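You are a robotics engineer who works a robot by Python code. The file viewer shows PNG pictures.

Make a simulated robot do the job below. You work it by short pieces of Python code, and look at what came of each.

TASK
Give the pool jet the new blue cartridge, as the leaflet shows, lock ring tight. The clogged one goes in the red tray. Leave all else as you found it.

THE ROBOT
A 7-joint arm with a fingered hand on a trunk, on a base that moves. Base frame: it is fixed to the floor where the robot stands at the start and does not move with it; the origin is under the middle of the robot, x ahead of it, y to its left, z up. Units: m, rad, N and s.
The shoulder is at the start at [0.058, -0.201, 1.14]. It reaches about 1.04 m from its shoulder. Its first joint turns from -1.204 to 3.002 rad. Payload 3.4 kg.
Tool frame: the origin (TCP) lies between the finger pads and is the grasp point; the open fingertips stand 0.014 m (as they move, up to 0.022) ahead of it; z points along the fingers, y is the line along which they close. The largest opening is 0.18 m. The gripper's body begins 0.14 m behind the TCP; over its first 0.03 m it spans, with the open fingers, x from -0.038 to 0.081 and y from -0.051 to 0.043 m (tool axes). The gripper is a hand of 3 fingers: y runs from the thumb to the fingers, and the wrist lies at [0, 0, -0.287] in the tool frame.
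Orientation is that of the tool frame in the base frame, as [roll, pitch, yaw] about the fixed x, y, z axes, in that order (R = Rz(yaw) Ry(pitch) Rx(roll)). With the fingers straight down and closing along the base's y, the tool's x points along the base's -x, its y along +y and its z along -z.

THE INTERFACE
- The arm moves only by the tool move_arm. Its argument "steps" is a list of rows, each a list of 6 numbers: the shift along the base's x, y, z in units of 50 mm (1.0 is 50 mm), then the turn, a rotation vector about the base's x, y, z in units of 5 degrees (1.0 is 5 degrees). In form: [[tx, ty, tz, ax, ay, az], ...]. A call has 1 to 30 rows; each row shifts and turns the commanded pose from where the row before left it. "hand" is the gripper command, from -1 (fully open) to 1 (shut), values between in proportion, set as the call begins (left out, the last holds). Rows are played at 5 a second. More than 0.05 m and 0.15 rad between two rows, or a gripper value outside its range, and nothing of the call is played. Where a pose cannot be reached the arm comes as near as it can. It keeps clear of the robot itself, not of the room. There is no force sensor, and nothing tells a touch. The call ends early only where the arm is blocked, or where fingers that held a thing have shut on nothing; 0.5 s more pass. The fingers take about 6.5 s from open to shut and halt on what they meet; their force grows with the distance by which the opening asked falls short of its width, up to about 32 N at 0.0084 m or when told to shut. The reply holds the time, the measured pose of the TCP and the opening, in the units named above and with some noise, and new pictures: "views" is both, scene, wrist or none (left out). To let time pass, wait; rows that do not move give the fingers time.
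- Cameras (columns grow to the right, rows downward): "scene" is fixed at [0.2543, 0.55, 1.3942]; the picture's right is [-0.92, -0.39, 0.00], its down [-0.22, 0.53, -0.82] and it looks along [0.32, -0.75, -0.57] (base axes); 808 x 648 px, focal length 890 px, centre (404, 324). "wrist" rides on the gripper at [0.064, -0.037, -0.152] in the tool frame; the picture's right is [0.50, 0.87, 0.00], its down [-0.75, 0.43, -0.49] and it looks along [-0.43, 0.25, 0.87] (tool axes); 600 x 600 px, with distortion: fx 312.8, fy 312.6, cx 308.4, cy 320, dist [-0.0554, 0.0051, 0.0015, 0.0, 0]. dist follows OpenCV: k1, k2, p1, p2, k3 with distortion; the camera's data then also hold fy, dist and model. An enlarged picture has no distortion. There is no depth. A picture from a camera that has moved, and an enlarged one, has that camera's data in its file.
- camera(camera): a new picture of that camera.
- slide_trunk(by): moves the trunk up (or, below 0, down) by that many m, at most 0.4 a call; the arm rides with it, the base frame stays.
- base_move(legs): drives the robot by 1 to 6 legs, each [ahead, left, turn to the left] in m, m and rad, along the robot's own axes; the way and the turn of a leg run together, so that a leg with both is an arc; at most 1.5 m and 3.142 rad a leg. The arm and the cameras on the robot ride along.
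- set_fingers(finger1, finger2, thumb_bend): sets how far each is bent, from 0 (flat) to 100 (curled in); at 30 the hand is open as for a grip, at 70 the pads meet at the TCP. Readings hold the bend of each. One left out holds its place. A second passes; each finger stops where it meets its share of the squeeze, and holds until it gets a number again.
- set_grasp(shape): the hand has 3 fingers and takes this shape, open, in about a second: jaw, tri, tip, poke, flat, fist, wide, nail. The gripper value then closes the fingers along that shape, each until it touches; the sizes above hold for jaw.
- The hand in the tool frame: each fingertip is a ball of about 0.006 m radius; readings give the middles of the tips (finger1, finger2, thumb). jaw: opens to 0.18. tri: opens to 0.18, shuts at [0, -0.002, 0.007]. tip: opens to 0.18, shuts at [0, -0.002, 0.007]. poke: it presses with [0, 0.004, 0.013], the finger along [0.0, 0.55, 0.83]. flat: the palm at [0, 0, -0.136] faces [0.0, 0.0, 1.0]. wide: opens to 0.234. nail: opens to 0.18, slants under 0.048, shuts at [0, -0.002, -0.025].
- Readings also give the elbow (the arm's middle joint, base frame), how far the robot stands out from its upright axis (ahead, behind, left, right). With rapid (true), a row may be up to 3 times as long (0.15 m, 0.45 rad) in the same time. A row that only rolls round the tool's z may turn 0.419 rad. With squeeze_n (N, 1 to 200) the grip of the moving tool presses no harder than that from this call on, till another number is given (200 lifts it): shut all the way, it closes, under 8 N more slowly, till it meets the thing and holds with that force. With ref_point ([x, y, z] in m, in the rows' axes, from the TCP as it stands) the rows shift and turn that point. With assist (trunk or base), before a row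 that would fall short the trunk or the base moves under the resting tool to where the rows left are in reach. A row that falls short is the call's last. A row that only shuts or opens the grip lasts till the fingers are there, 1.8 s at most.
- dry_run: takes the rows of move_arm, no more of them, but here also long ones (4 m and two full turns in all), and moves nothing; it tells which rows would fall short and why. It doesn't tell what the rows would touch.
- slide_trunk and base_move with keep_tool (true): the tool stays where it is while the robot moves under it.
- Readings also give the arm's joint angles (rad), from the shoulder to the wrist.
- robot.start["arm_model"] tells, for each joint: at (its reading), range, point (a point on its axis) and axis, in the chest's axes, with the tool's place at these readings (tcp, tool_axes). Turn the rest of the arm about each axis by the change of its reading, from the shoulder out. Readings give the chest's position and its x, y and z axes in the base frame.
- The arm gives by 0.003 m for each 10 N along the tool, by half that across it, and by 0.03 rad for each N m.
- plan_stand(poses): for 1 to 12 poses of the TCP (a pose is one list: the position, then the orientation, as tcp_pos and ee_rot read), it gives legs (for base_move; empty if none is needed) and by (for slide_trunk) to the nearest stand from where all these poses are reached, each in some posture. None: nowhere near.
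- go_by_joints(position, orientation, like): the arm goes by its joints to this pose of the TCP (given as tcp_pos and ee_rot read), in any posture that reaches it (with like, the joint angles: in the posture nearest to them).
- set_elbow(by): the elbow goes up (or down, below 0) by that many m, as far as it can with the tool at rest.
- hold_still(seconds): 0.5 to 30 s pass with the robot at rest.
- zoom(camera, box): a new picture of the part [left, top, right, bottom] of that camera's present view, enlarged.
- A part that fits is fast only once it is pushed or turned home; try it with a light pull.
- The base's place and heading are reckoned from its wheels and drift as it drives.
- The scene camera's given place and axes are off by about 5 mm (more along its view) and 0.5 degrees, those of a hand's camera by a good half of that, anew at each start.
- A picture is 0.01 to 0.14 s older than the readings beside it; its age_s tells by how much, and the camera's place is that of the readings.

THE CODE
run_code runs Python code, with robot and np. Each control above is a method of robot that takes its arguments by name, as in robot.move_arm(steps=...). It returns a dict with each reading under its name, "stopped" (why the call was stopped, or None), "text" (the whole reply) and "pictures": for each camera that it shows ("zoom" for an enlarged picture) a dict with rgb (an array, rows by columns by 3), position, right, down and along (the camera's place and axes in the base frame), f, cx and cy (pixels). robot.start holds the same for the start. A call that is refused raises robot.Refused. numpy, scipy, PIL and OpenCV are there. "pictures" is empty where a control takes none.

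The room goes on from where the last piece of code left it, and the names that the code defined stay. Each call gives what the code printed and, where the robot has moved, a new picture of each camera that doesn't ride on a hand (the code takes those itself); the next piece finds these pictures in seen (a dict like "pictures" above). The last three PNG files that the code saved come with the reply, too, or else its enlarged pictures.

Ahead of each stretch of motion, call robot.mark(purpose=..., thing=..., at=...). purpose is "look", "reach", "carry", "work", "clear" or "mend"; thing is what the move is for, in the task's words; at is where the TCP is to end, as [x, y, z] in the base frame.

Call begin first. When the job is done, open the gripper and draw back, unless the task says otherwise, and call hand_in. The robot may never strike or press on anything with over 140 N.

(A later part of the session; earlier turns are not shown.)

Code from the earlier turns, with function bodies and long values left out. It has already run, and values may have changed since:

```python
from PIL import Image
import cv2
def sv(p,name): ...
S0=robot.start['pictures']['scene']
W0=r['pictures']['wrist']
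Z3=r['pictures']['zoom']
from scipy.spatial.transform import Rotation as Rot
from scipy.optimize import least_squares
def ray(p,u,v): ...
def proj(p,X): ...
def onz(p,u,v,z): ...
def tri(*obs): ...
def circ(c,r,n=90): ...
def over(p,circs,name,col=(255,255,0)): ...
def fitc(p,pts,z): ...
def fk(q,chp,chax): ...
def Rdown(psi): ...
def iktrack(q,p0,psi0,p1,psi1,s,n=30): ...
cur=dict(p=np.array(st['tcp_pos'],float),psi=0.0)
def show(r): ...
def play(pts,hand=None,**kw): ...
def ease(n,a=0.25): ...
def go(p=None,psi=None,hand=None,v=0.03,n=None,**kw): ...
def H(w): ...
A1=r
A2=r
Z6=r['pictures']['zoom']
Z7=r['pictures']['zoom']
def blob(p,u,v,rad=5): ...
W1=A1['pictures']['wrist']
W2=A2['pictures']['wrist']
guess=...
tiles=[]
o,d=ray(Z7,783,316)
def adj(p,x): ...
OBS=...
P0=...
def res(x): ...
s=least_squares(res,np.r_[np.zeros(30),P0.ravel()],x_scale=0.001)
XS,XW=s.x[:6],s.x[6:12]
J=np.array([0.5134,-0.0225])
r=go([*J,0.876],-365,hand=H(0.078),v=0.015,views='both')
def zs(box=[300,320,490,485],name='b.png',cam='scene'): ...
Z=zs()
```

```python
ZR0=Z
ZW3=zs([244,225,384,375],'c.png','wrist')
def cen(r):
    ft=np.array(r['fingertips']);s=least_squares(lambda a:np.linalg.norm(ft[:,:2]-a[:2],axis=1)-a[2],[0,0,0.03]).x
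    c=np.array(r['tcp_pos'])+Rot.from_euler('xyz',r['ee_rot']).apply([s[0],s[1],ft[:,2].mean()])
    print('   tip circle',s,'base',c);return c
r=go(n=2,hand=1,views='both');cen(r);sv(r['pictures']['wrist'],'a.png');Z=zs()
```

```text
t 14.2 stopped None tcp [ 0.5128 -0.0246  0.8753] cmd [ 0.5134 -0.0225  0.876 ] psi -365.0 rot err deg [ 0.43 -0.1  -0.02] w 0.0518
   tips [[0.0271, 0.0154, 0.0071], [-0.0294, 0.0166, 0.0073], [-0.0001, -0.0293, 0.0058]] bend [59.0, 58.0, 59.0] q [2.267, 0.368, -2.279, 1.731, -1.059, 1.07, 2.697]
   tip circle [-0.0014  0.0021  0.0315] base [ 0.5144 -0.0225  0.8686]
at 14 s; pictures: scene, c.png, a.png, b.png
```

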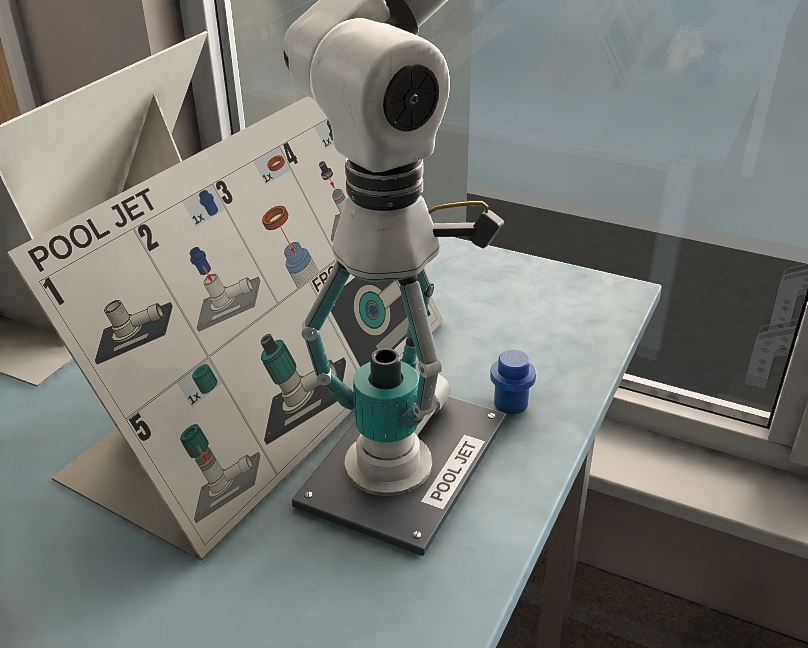

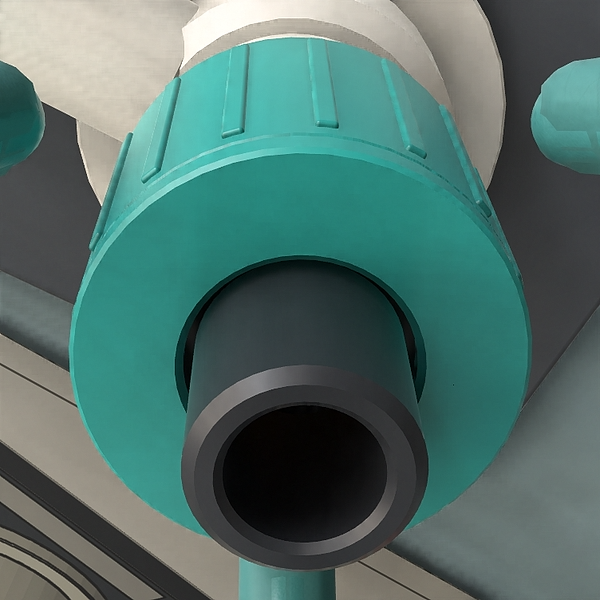

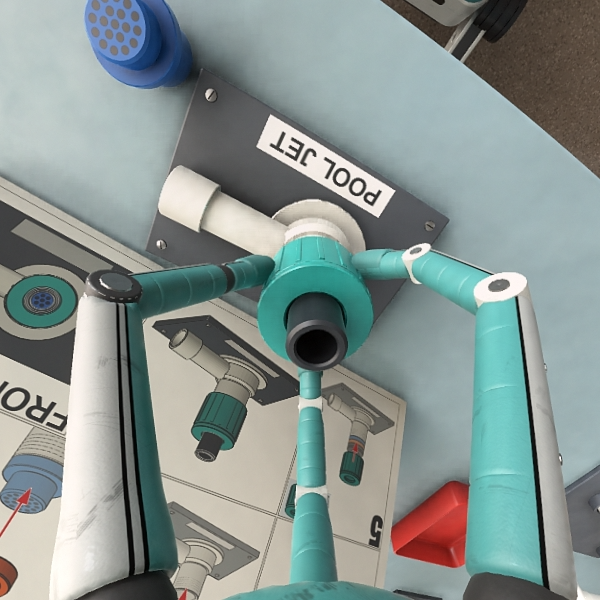

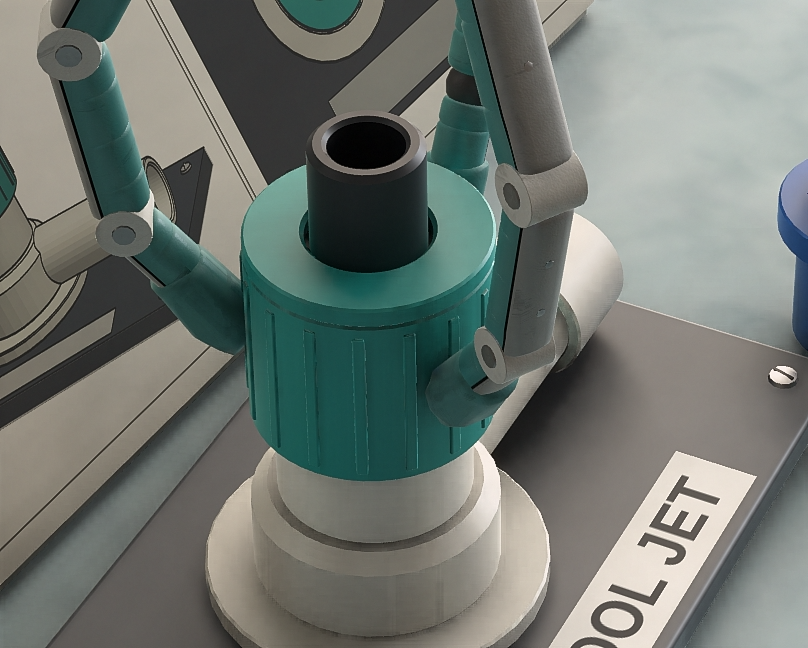

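```python
ZWa=zs([244,225,384,375],'a.png','wrist')
J=np.array([0.5139,-0.0225])
def screw(psi,dz,step=12,off=(0,0),**kw):
    s0=cur['psi'];z0=cur['p'][2];n=1
    while np.diff(np.r_[0,ease(n,0.15)]).max()*abs(psi-s0)>step:n+=1
    pts=[]
    for s in ease(n,0.15):
        S=s0+(psi-s0)*s;o=Rdown(S).apply([*off,0]);pts.append((np.array([J[0]-o[0],J[1]-o[1],z0+dz*s]),S))
    return play(pts,**kw)
robot.mark(purpose='work',thing='lock ring',at=[*map(float,J),0.879])
r=screw(-335,0.0003,step=6,off=(-0.0007,0.0012),views='both');cen(r)
ZWb=zs([244,225,384,375],'c.png','wrist');Z=zs()
```

```text
t 15.9 stopped None tcp [ 0.5156 -0.0255  0.8759] cmd [ 0.5138 -0.0239  0.8763] psi -335.0 rot err deg [0.16 0.01 0.13] w 0.0518
   tips [[0.028, 0.0147, 0.0078], [-0.0288, 0.0177, 0.007], [-0.0003, -0.0277, 0.0058]] bend [59.0, 58.0, 59.0] q [2.211, 0.401, -2.199, 1.719, -1.124, 1.136, 2.199]
   tip circle [-0.0011  0.0035  0.0312] base [ 0.5151 -0.0219  0.869 ]
at 16 s; pictures: scene, a.png, c.png, b.png
```

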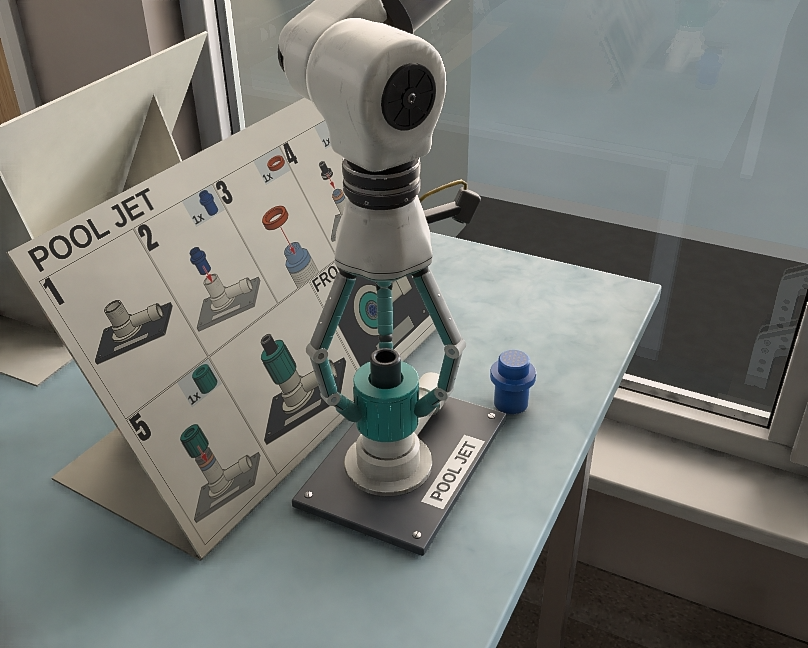

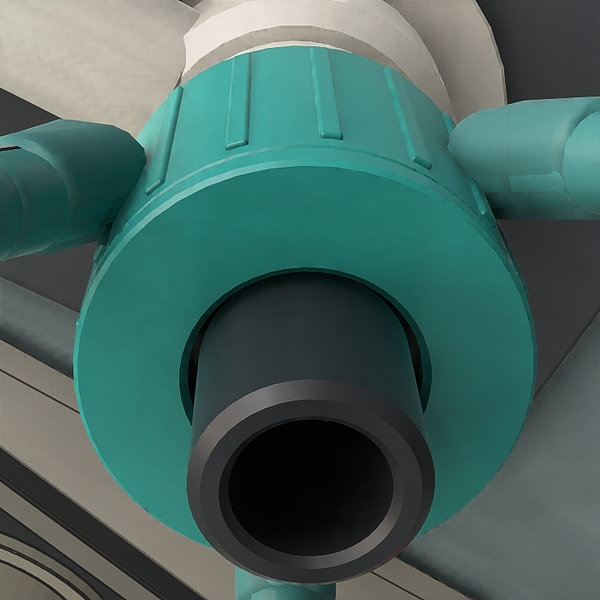

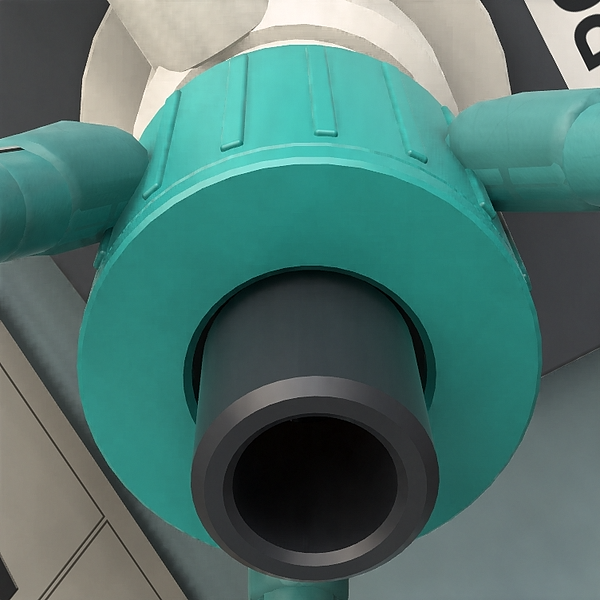

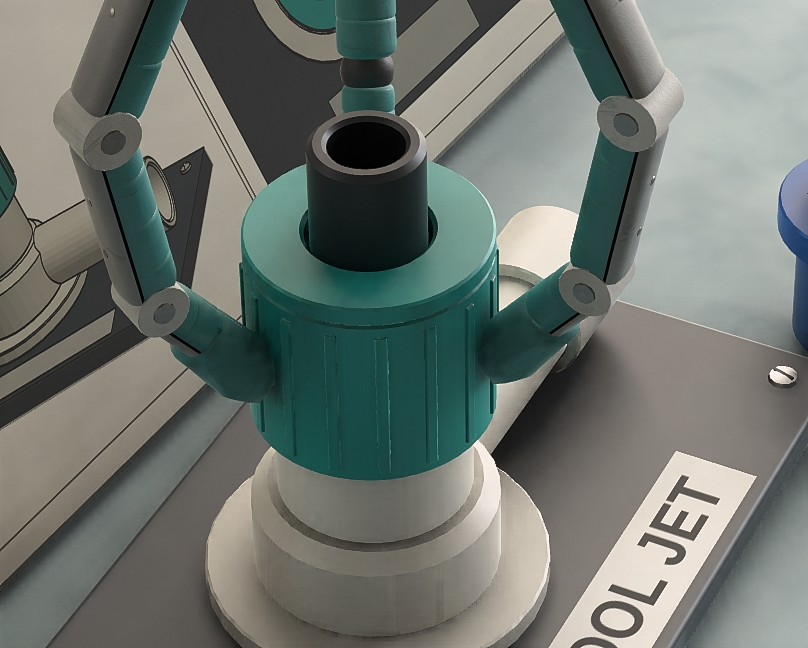

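```python
J=np.array([0.5141,-0.0224])
r=screw(-215,0.0012,step=8.4,off=(-0.0009,0.002));cen(r);Za=zs(name='a.png')
r=screw(-48,0.0017,step=8.4,off=(-0.0009,0.002));cen(r);Zb=zs(name='b.png');print(r["joints allow a turn about the tool's z of"] if "joints allow a turn about the tool's z of" in r else '')
ZWb=zs([244,225,384,375],'c.png','wrist')
```

```text
t 19.6 stopped None tcp [ 0.5174 -0.0206  0.8766] cmd [ 0.516  -0.0213  0.8775] psi -215.0 rot err deg [ 0.1   0.21 -0.18] w 0.0525
   tips [[0.0273, 0.0166, 0.0073], [-0.0289, 0.0162, 0.0063], [-0.0003, -0.0277, 0.0058]] bend [59.0, 58.0, 59.0] q [2.056, 0.463, -1.97, 1.695, -1.274, 1.309, 0.173]
   tip circle [-0.0007  0.0033  0.031 ] base [ 0.5149 -0.0229  0.8701]
t 24.7 stopped None tcp [ 0.5111 -0.0233  0.8784] cmd [ 0.512  -0.0231  0.8792] psi -48.0 rot err deg [ 0.15  0.01 -0.05] w 0.0517
   tips [[0.0267, 0.0165, 0.0069], [-0.0292, 0.018, 0.008], [-0.0003, -0.0277, 0.0058]] bend [59.0, 58.0, 59.0] q [1.906, 0.508, -1.77, 1.714, -1.408, 1.449, -2.695]
   tip circle [-0.0016  0.0035  0.0312] base [ 0.5148 -0.0222  0.8715]
[5.934, -0.175]
at 25 s; pictures: scene, a.png, b.png, c.png
```

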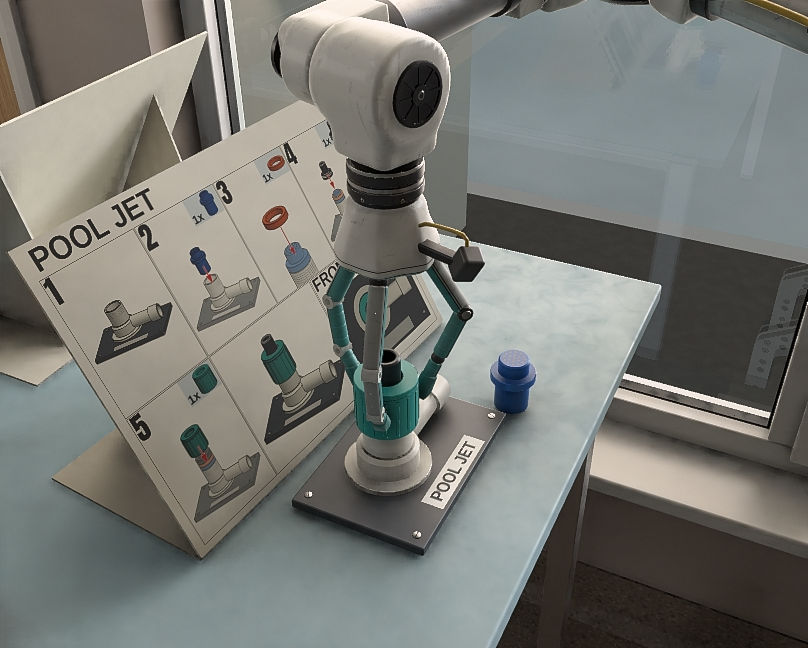

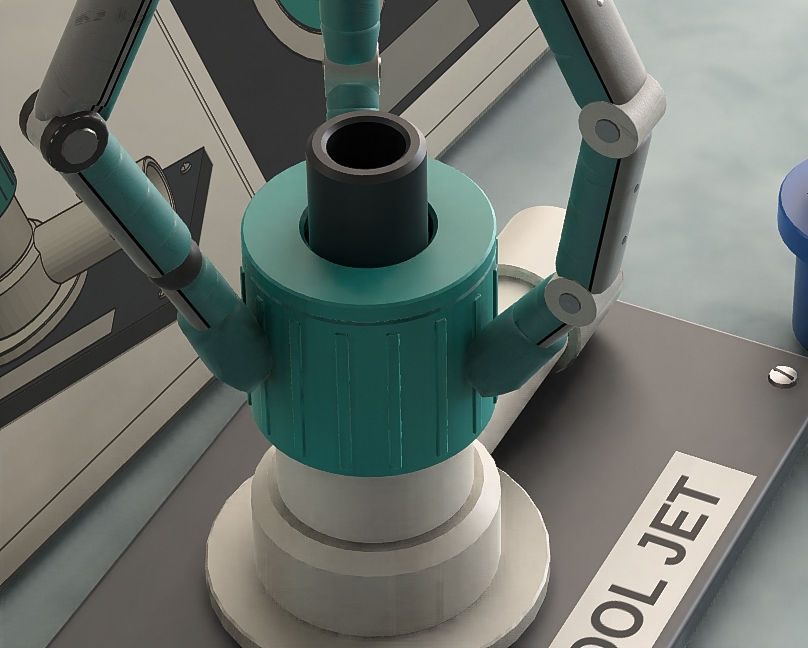

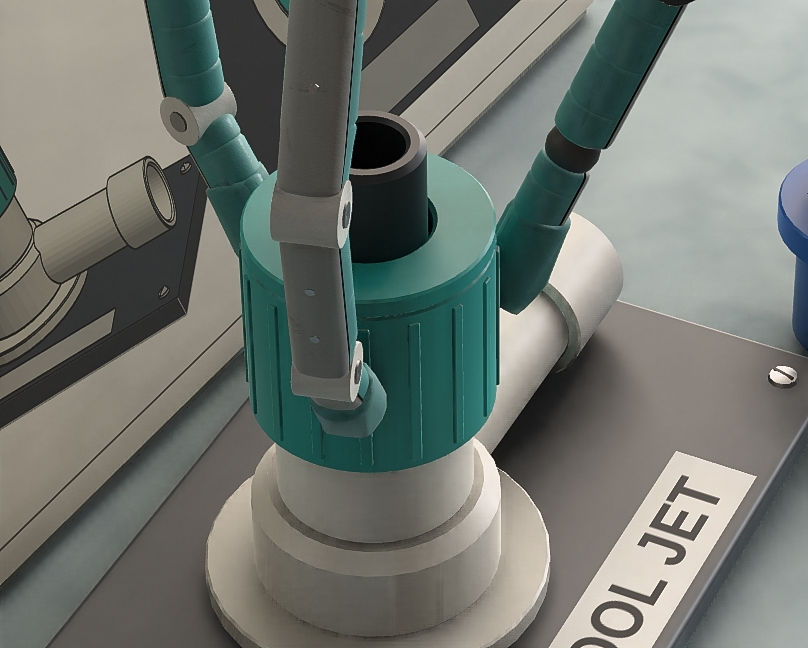

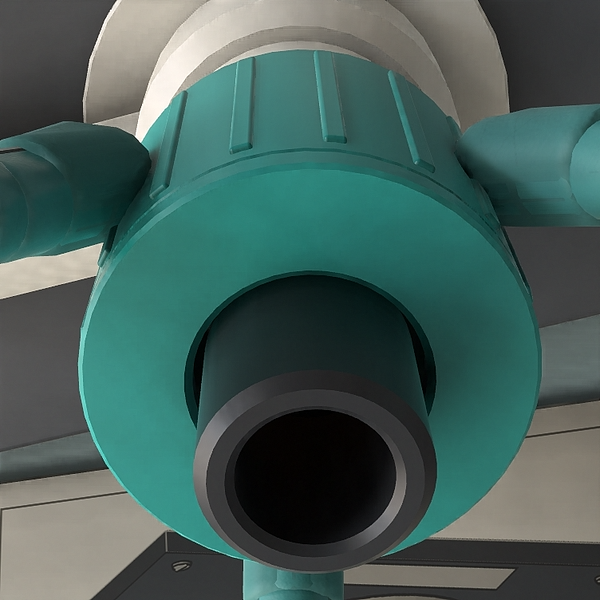

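```python
def ringbottom(Z,cols=range(360,395),lo=380,hi=520):
    im=Z['rgb'].astype(float);g=(im[:,list(cols),0]).mean(1);d=np.diff(g[lo:hi]);k=d.argmax();w=np.clip(d[k-2:k+3],0,None)
    return lo+(w*np.arange(k-2,k+3)).sum()/w.sum()+.5
print([ringbottom(z) for z in (ZR0,Za,Zb)])
J=np.array([0.5147,-0.0223])
r=go(cur['p']+[0,0,0.0025],n=2);Zc=zs(name='b.png');print(ringbottom(Zc))
```

```text
[np.float64(480.3360153256705), np.float64(476.1177070583435), np.float64(471.73413258110014)]
t 25.3 stopped None tcp [ 0.511  -0.0235  0.8786] cmd [ 0.512  -0.0231  0.8817] psi -48.0 rot err deg [0.19 0.05 0.12] w 0.0515
   tips [[0.0267, 0.0165, 0.0069], [-0.0292, 0.018, 0.008], [-0.0003, -0.0277, 0.0058]] bend [59.0, 58.0, 59.0] q [1.906, 0.508, -1.77, 1.714, -1.407, 1.45, -2.697]
471.689855746859
at 25 s; pictures: scene, b.png
```

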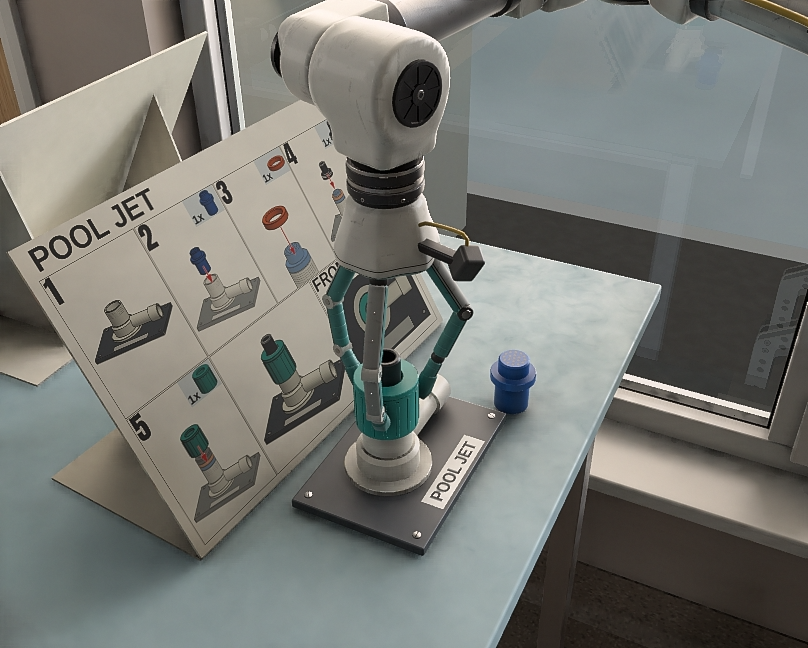

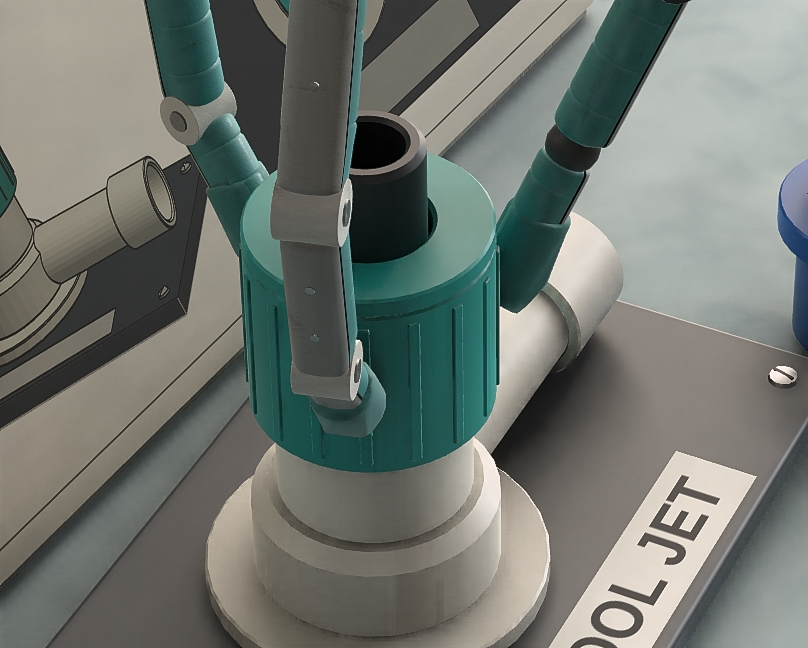

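```python
def rewind(psi,z,w=0.078):
    s0=cur['psi'];sg=np.sign(psi-s0);P=np.array([*J,z])
    pts=[(cur['p'].copy(),s0),(P,s0+sg*7)];s1=s0+sg*7;n=1
    while np.diff(np.r_[0,ease(n,0.12)]).max()*abs(psi-s1)>23:n+=1
    pts+=[(P,s1+(psi-s1)*s) for s in ease(n,0.12)]
    return play(pts,hand=H(w))
robot.mark(purpose='work',thing='lock ring',at=[*map(float,J),0.883])
r=rewind(-368,0.879)
Zd=zs(name='a.png');print(ringbottom(Zd))
r=go(n=1,hand=1);cen(r)
r=screw(-215,0.003,step=8.4,off=(-0.001,0.003));cen(r);Ze=zs(name='b.png');print(ringbottom(Ze))
```

```text
t 30.3 stopped None tcp [ 0.5147 -0.0242  0.8787] cmd [ 0.5147 -0.0223  0.879 ] psi -368.0 rot err deg [ 0.1   0.04 -0.34] w 0.0777
   tips [[0.0385, 0.0223, 0.0065], [-0.0388, 0.0222, 0.0071], [-0.0002, -0.0448, 0.007]] bend [53.0, 53.0, 53.0] q [2.269, 0.367, -2.276, 1.724, -1.056, 1.079, 2.749]
471.7214791502754
t 32.0 stopped None tcp [ 0.5151 -0.0247  0.8775] cmd [ 0.5147 -0.0223  0.879 ] psi -368.0 rot err deg [ 0.33  0.01 -0.11] w 0.052
   tips [[0.0282, 0.0155, 0.0067], [-0.0268, 0.0175, 0.0076], [0.0001, -0.0278, 0.0065]] bend [58.0, 59.0, 59.0] q [2.267, 0.37, -2.276, 1.726, -1.058, 1.077, 2.745]
   tip circle [0.0002 0.0029 0.0307] base [ 0.5153 -0.0218  0.8706]
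t 36.7 stopped None tcp [ 0.5162 -0.0205  0.8805] cmd [ 0.5172 -0.0204  0.882 ] psi -215.00000000000003 rot err deg [0.19 0.43 0.16] w 0.0519
   tips [[0.0275, 0.017, 0.0072], [-0.0281, 0.016, 0.007], [0.0004, -0.0296, 0.0064]] bend [59.0, 59.0, 59.0] q [2.047, 0.466, -1.965, 1.696, -1.278, 1.312, 0.166]
   tip circle [-0.      0.0018  0.0314] base [ 0.5151 -0.022   0.8736]
467.3335388409371
at 37 s; pictures: scene, a.png, b.png
```

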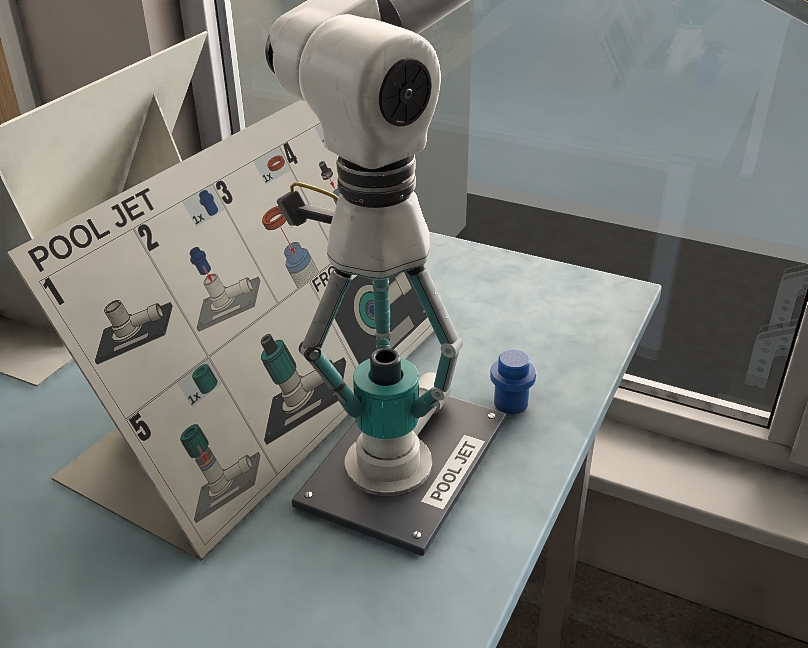

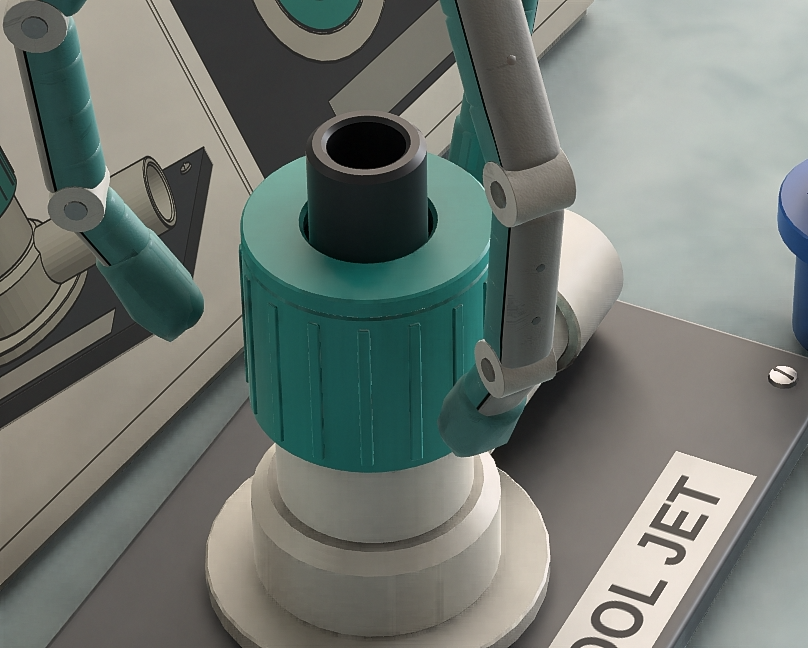

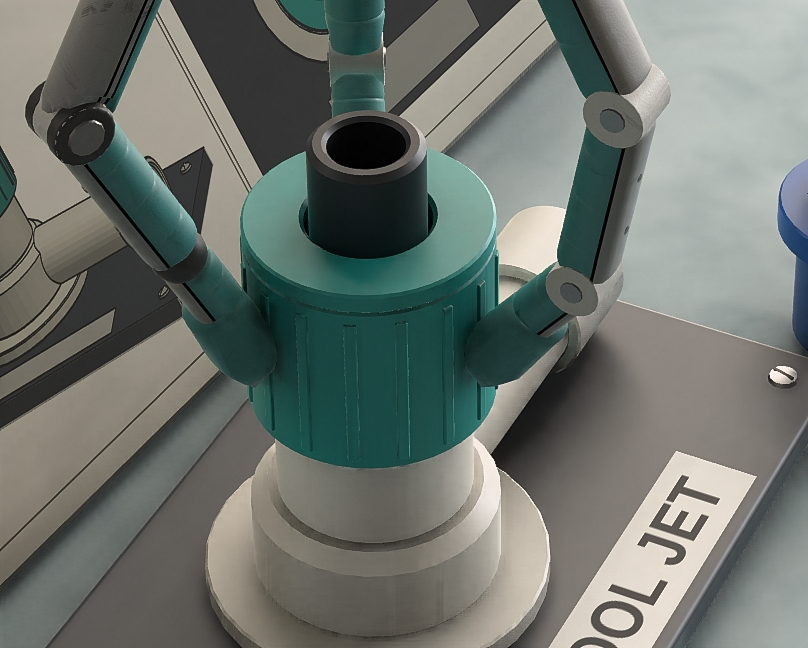

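```python
r=screw(-95,0.0022,step=8.4,off=(-0.0003,0.002));cen(r);Zf=zs(name='b.png');print(ringbottom(Zf))
```

```text
t 40.6 stopped None tcp [ 0.513  -0.0216  0.8807] cmd [ 0.5127 -0.0218  0.8842] psi -95.0 rot err deg [-0.06 -0.03  0.08] w 0.0519
   tips [[0.0279, 0.0155, 0.0075], [-0.027, 0.0157, 0.0072], [0.0004, -0.0296, 0.0064]] bend [59.0, 59.0, 58.0] q [1.946, 0.497, -1.815, 1.71, -1.377, 1.421, -1.883]
   tip circle [0.0004 0.0013 0.0309] base [ 0.5144 -0.0213  0.8737]
464.2631456491391
at 41 s; pictures: scene, b.png
```

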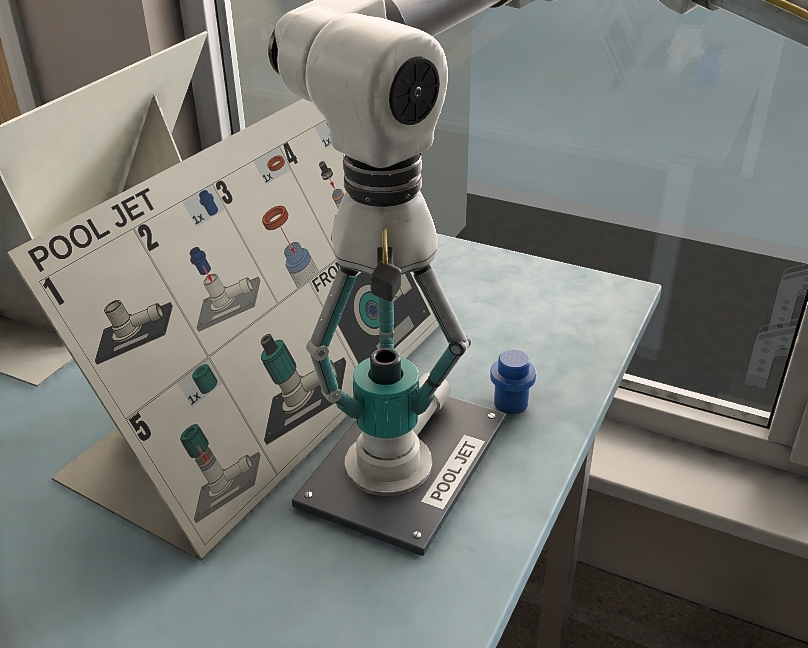

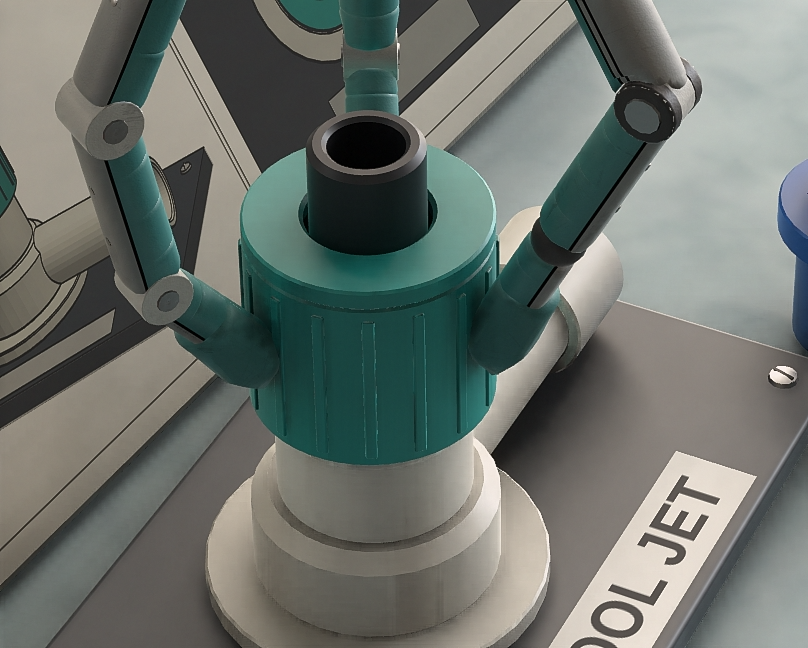

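```python
r=screw(-42,0.0003,step=8.4,off=(-0.0003,0.002));cen(r);Zg=zs(name='b.png');print(ringbottom(Zg))
```

```text
t 42.6 stopped None tcp [ 0.5143 -0.0243  0.8813] cmd [ 0.5131 -0.0236  0.8845] psi -42.0 rot err deg [0.01 0.07 0.14] w 0.0519
   tips [[0.0282, 0.0171, 0.0067], [-0.027, 0.0157, 0.0072], [0.0004, -0.0296, 0.0064]] bend [59.0, 59.0, 59.0] q [1.899, 0.51, -1.756, 1.709, -1.412, 1.463, -2.81]
   tip circle [0.001  0.0017 0.0313] base [ 0.5147 -0.0224  0.8745]
462.7246181491464
at 43 s; pictures: scene, b.png
```

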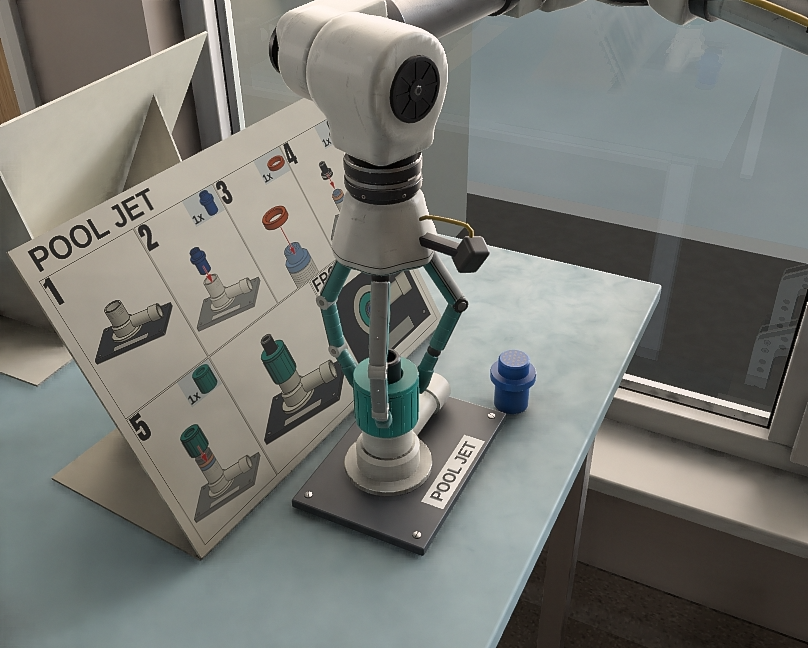

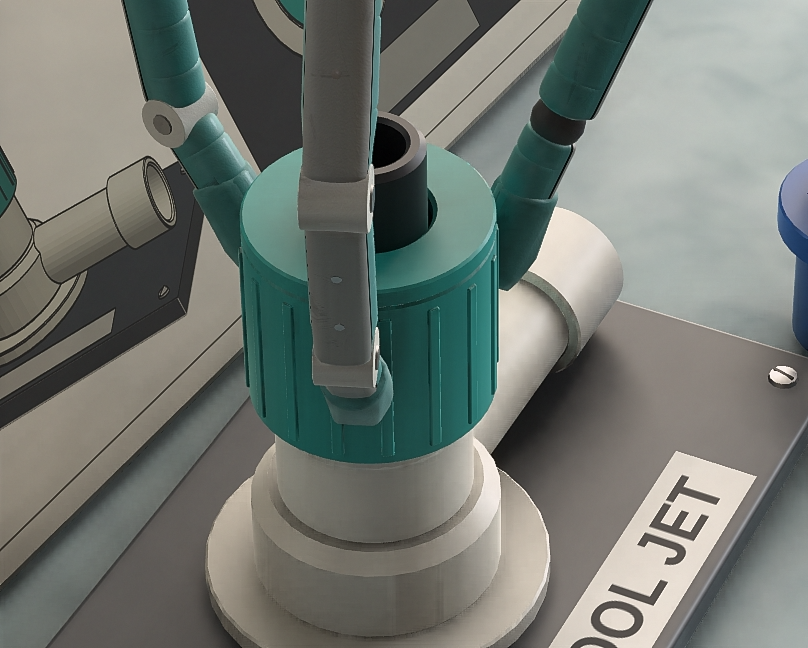

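```python
r=rewind(-368,0.882)
r=go(n=1,hand=1);cen(r)
r=screw(-215,0.0032,step=8.4,off=(-0.0003,0.0022));cen(r);Ze=zs(name='b.png');print(ringbottom(Ze))
```

```text
t 47.9 stopped None tcp [ 0.5152 -0.0232  0.8833] cmd [ 0.5147 -0.0223  0.882 ] psi -368.0 rot err deg [ 0.15 -0.02 -0.06] w 0.0783
   tips [[0.0399, 0.0227, 0.0073], [-0.0388, 0.0231, 0.007], [-0.0003, -0.0447, 0.0064]] bend [52.0, 53.0, 53.0] q [2.262, 0.375, -2.257, 1.723, -1.065, 1.098, 2.749]
t 49.8 stopped None tcp [ 0.5159 -0.0253  0.8818] cmd [ 0.5147 -0.0223  0.882 ] psi -368.0 rot err deg [ 0.26 -0.04  0.12] w 0.052
   tips [[0.0282, 0.0173, 0.0072], [-0.027, 0.017, 0.0074], [-0.0012, -0.0281, 0.0057]] bend [59.0, 59.0, 59.0] q [2.262, 0.379, -2.257, 1.724, -1.066, 1.096, 2.745]
   tip circle [0.0007 0.0029 0.0311] base [ 0.5156 -0.0223  0.875 ]
t 54.4 stopped None tcp [ 0.5167 -0.0206  0.8835] cmd [ 0.5162 -0.0207  0.8852] psi -215.00000000000003 rot err deg [-0.2   0.28  0.05] w 0.0522
   tips [[0.0273, 0.0157, 0.0063], [-0.0278, 0.0159, 0.0077], [-0.0004, -0.0287, 0.0063]] bend [59.0, 59.0, 59.0] q [2.049, 0.466, -1.951, 1.696, -1.281, 1.33, 0.176]
   tip circle [-0.0003  0.0021  0.0308] base [ 0.5152 -0.0222  0.8767]
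458.5265328074579
at 54 s; pictures: scene, b.png
```

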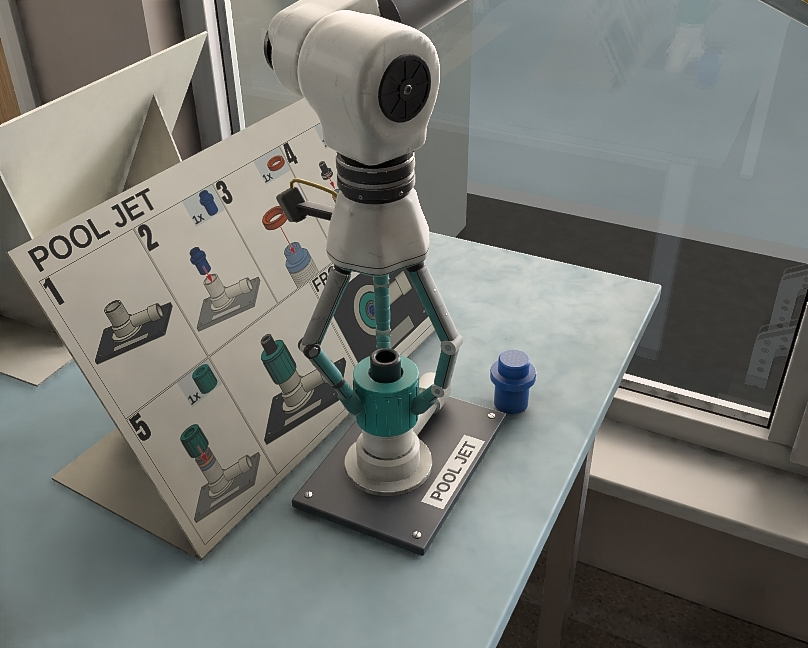

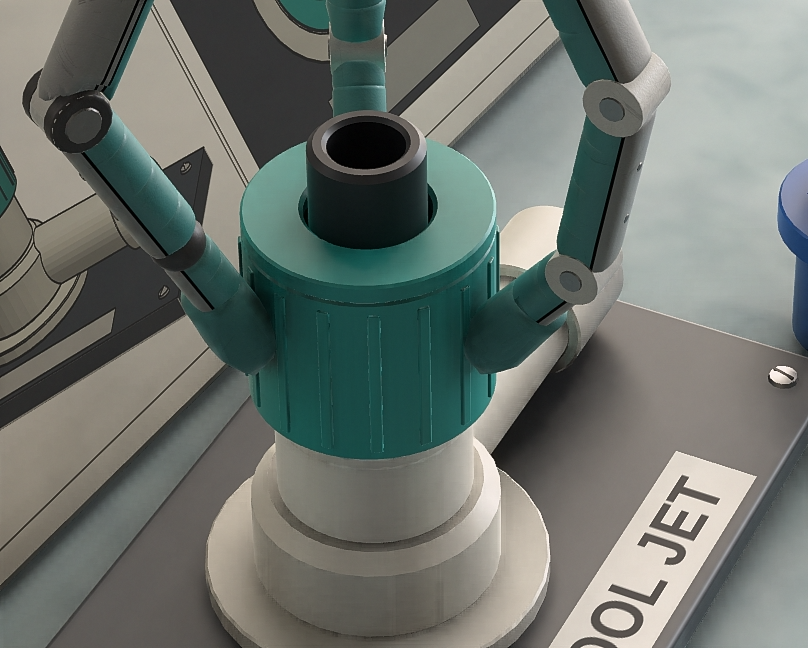

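```python
J=np.array([0.5149,-0.0222])
r=screw(-95,0.0017,step=8.4,off=(-0.0003,0.0022));cen(r);Zf=zs(name='b.png');print(ringbottom(Zf))
```

```text
t 58.1 stopped None tcp [ 0.5118 -0.0231  0.8849] cmd [ 0.5127 -0.0217  0.8869] psi -95.0 rot err deg [-0.01 -0.09 -0.2 ] w 0.052
   tips [[0.0281, 0.0157, 0.0062], [-0.0273, 0.0172, 0.0074], [-0.0004, -0.0287, 0.0063]] bend [59.0, 59.0, 59.0] q [1.939, 0.501, -1.803, 1.712, -1.381, 1.431, -1.878]
   tip circle [0.     0.0024 0.0311] base [ 0.5142 -0.0233  0.8783]
455.4659798754193
at 58 s; pictures: scene, b.png
```

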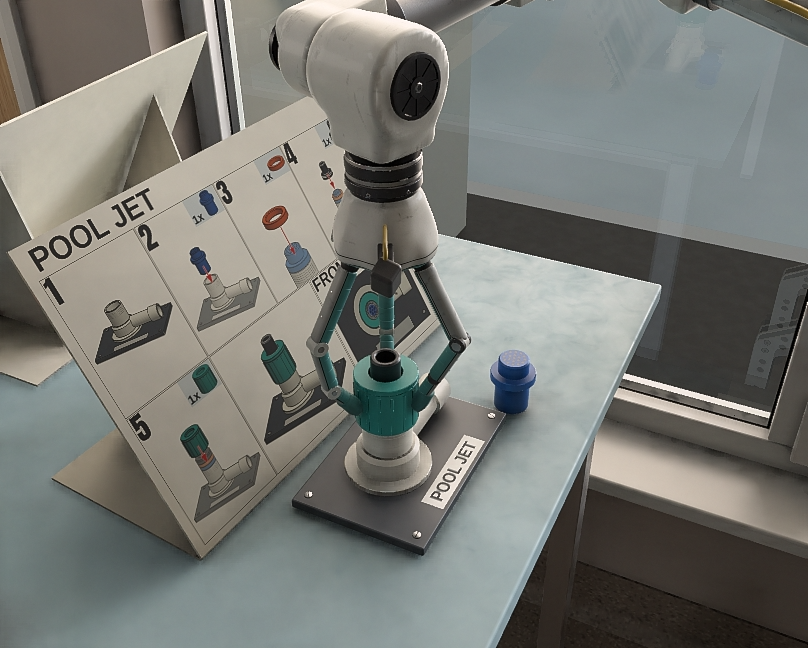

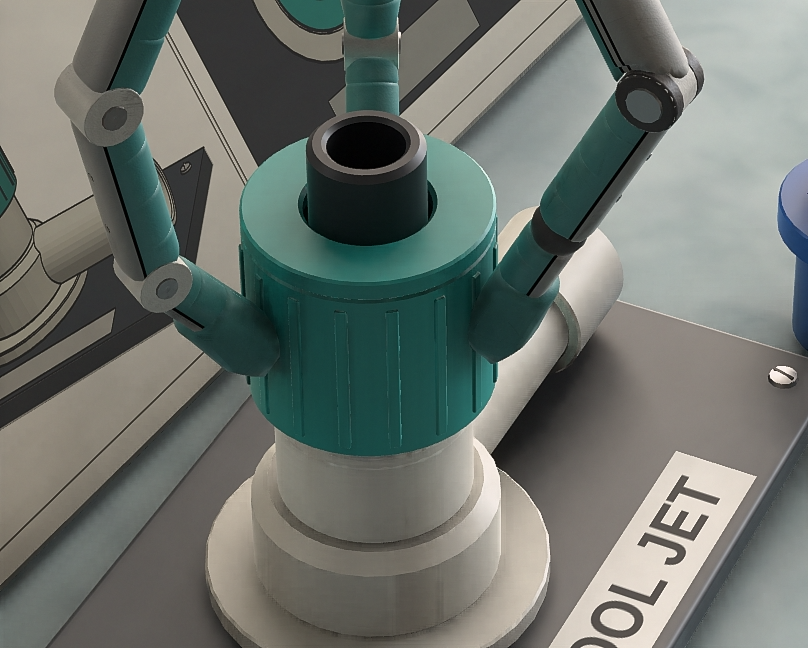

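```python
r=screw(-42,0.0015,step=8.4,off=(-0.0003,0.0022));cen(r);Zg=zs(name='b.png');print(ringbottom(Zg))
```

```text
t 60.2 stopped None tcp [ 0.5142 -0.0244  0.8847] cmd [ 0.5132 -0.0236  0.8884] psi -42.0 rot err deg [ 0.12 -0.18  0.25] w 0.0521
   tips [[0.028, 0.0171, 0.0066], [-0.0273, 0.0172, 0.0074], [-0.0007, -0.0279, 0.0059]] bend [59.0, 59.0, 59.0] q [1.901, 0.513, -1.745, 1.712, -1.412, 1.471, -2.806]
   tip circle [0.0003 0.0031 0.031 ] base [ 0.516  -0.0219  0.8781]
453.7758954501452
at 60 s; pictures: scene, b.png
```

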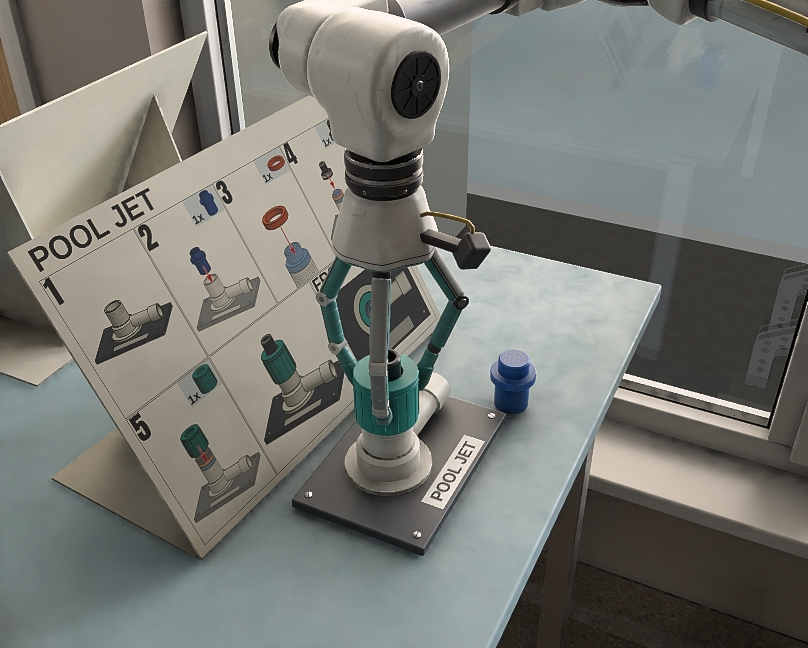

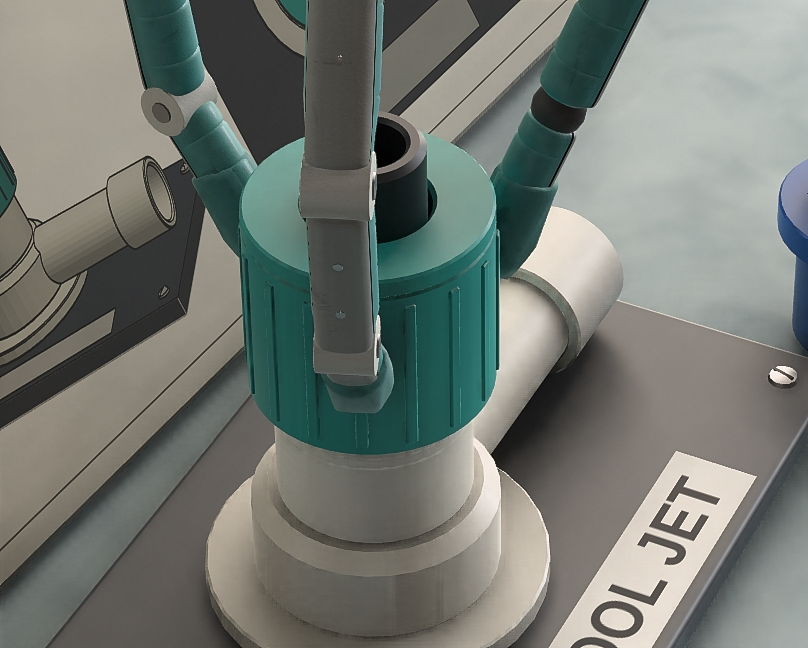

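```python
r=rewind(-368,0.885)
r=go(n=1,hand=1);cen(r)
r=screw(-215,0.0035,step=8.4,off=(-0.0003,0.0025));cen(r);Ze=zs(name='b.png');print(ringbottom(Ze))
```

```text
t 65.3 stopped None tcp [ 0.5145 -0.0253  0.8857] cmd [ 0.5149 -0.0222  0.885 ] psi -368.0 rot err deg [ 0.08 -0.07 -0.11] w 0.0771
   tips [[0.0394, 0.0226, 0.0065], [-0.0395, 0.0236, 0.0067], [-0.0002, -0.0444, 0.0068]] bend [53.0, 53.0, 53.0] q [2.258, 0.384, -2.243, 1.723, -1.073, 1.114, 2.752]
t 67.1 stopped None tcp [ 0.5144 -0.0244  0.8848] cmd [ 0.5149 -0.0222  0.885 ] psi -368.0 rot err deg [ 0.2  -0.03  0.  ] w 0.0515
   tips [[0.0282, 0.0168, 0.0071], [-0.0272, 0.0161, 0.0071], [-0.0002, -0.0281, 0.0068]] bend [58.0, 59.0, 59.0] q [2.257, 0.386, -2.241, 1.723, -1.075, 1.112, 2.751]
   tip circle [0.0007 0.0028 0.0309] base [ 0.5141 -0.0215  0.8778]
t 71.8 stopped None tcp [ 0.5167 -0.0204  0.8899] cmd [ 0.5166 -0.0203  0.8885] psi -215.00000000000003 rot err deg [0.19 0.01 0.28] w 0.0522
   tips [[0.0282, 0.0168, 0.0071], [-0.0272, 0.0169, 0.0067], [-0.0007, -0.0279, 0.0056]] bend [58.0, 59.0, 59.0] q [2.046, 0.471, -1.936, 1.695, -1.285, 1.339, 0.169]
   tip circle [0.0005 0.003  0.031 ] base [ 0.5154 -0.0231  0.8834]
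433.2141025641026
at 72 s; pictures: scene, b.png
```

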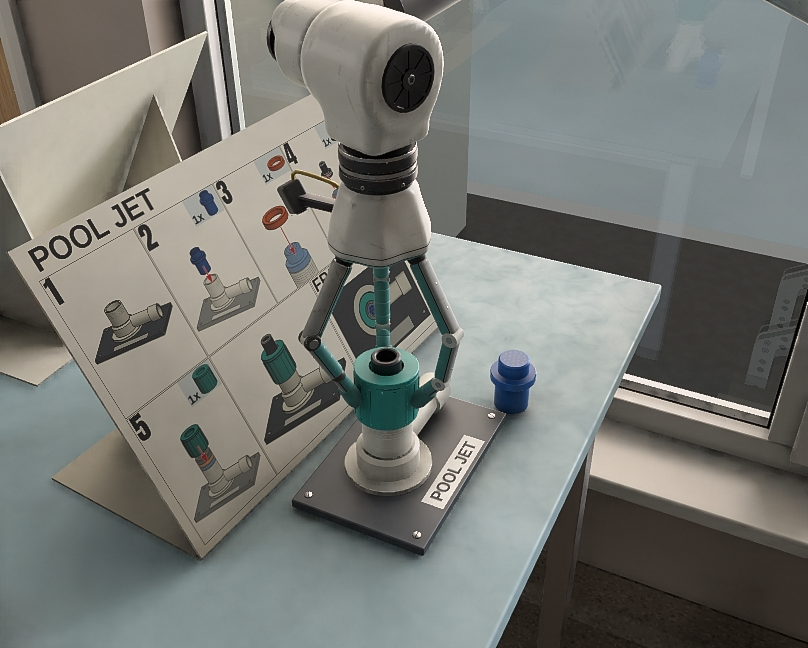

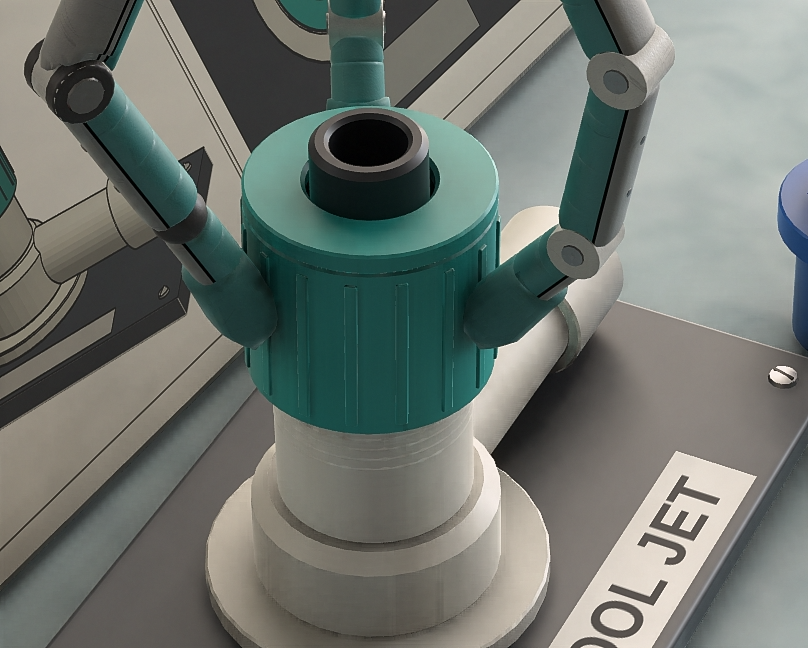

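```python
PR=np.array([0.43,0.135])
robot.mark(purpose='carry',thing='lock ring',at=[0.43,0.135,0.81])
r=go(cur['p']+[0,0.0005,0.022],v=0.005);cen(r);Z=zs([280,280,500,485],'a.png');ZW=zs([234,215,394,375],'c.png','wrist')
```

```text
t 73.3 stopped None tcp [ 0.5172 -0.0221  0.9106] cmd [ 0.5166 -0.0198  0.9105] psi -215.00000000000003 rot err deg [-0.04 -0.11  0.28] w 0.0517
   tips [[0.0282, 0.0168, 0.0071], [-0.0272, 0.0169, 0.0067], [-0.0007, -0.0279, 0.0056]] bend [58.0, 59.0, 59.0] q [2.072, 0.475, -1.916, 1.689, -1.262, 1.374, 0.164]
   tip circle [0.0005 0.003  0.031 ] base [ 0.5159 -0.0249  0.9041]
at 74 s; pictures: scene, a.png, c.png
```

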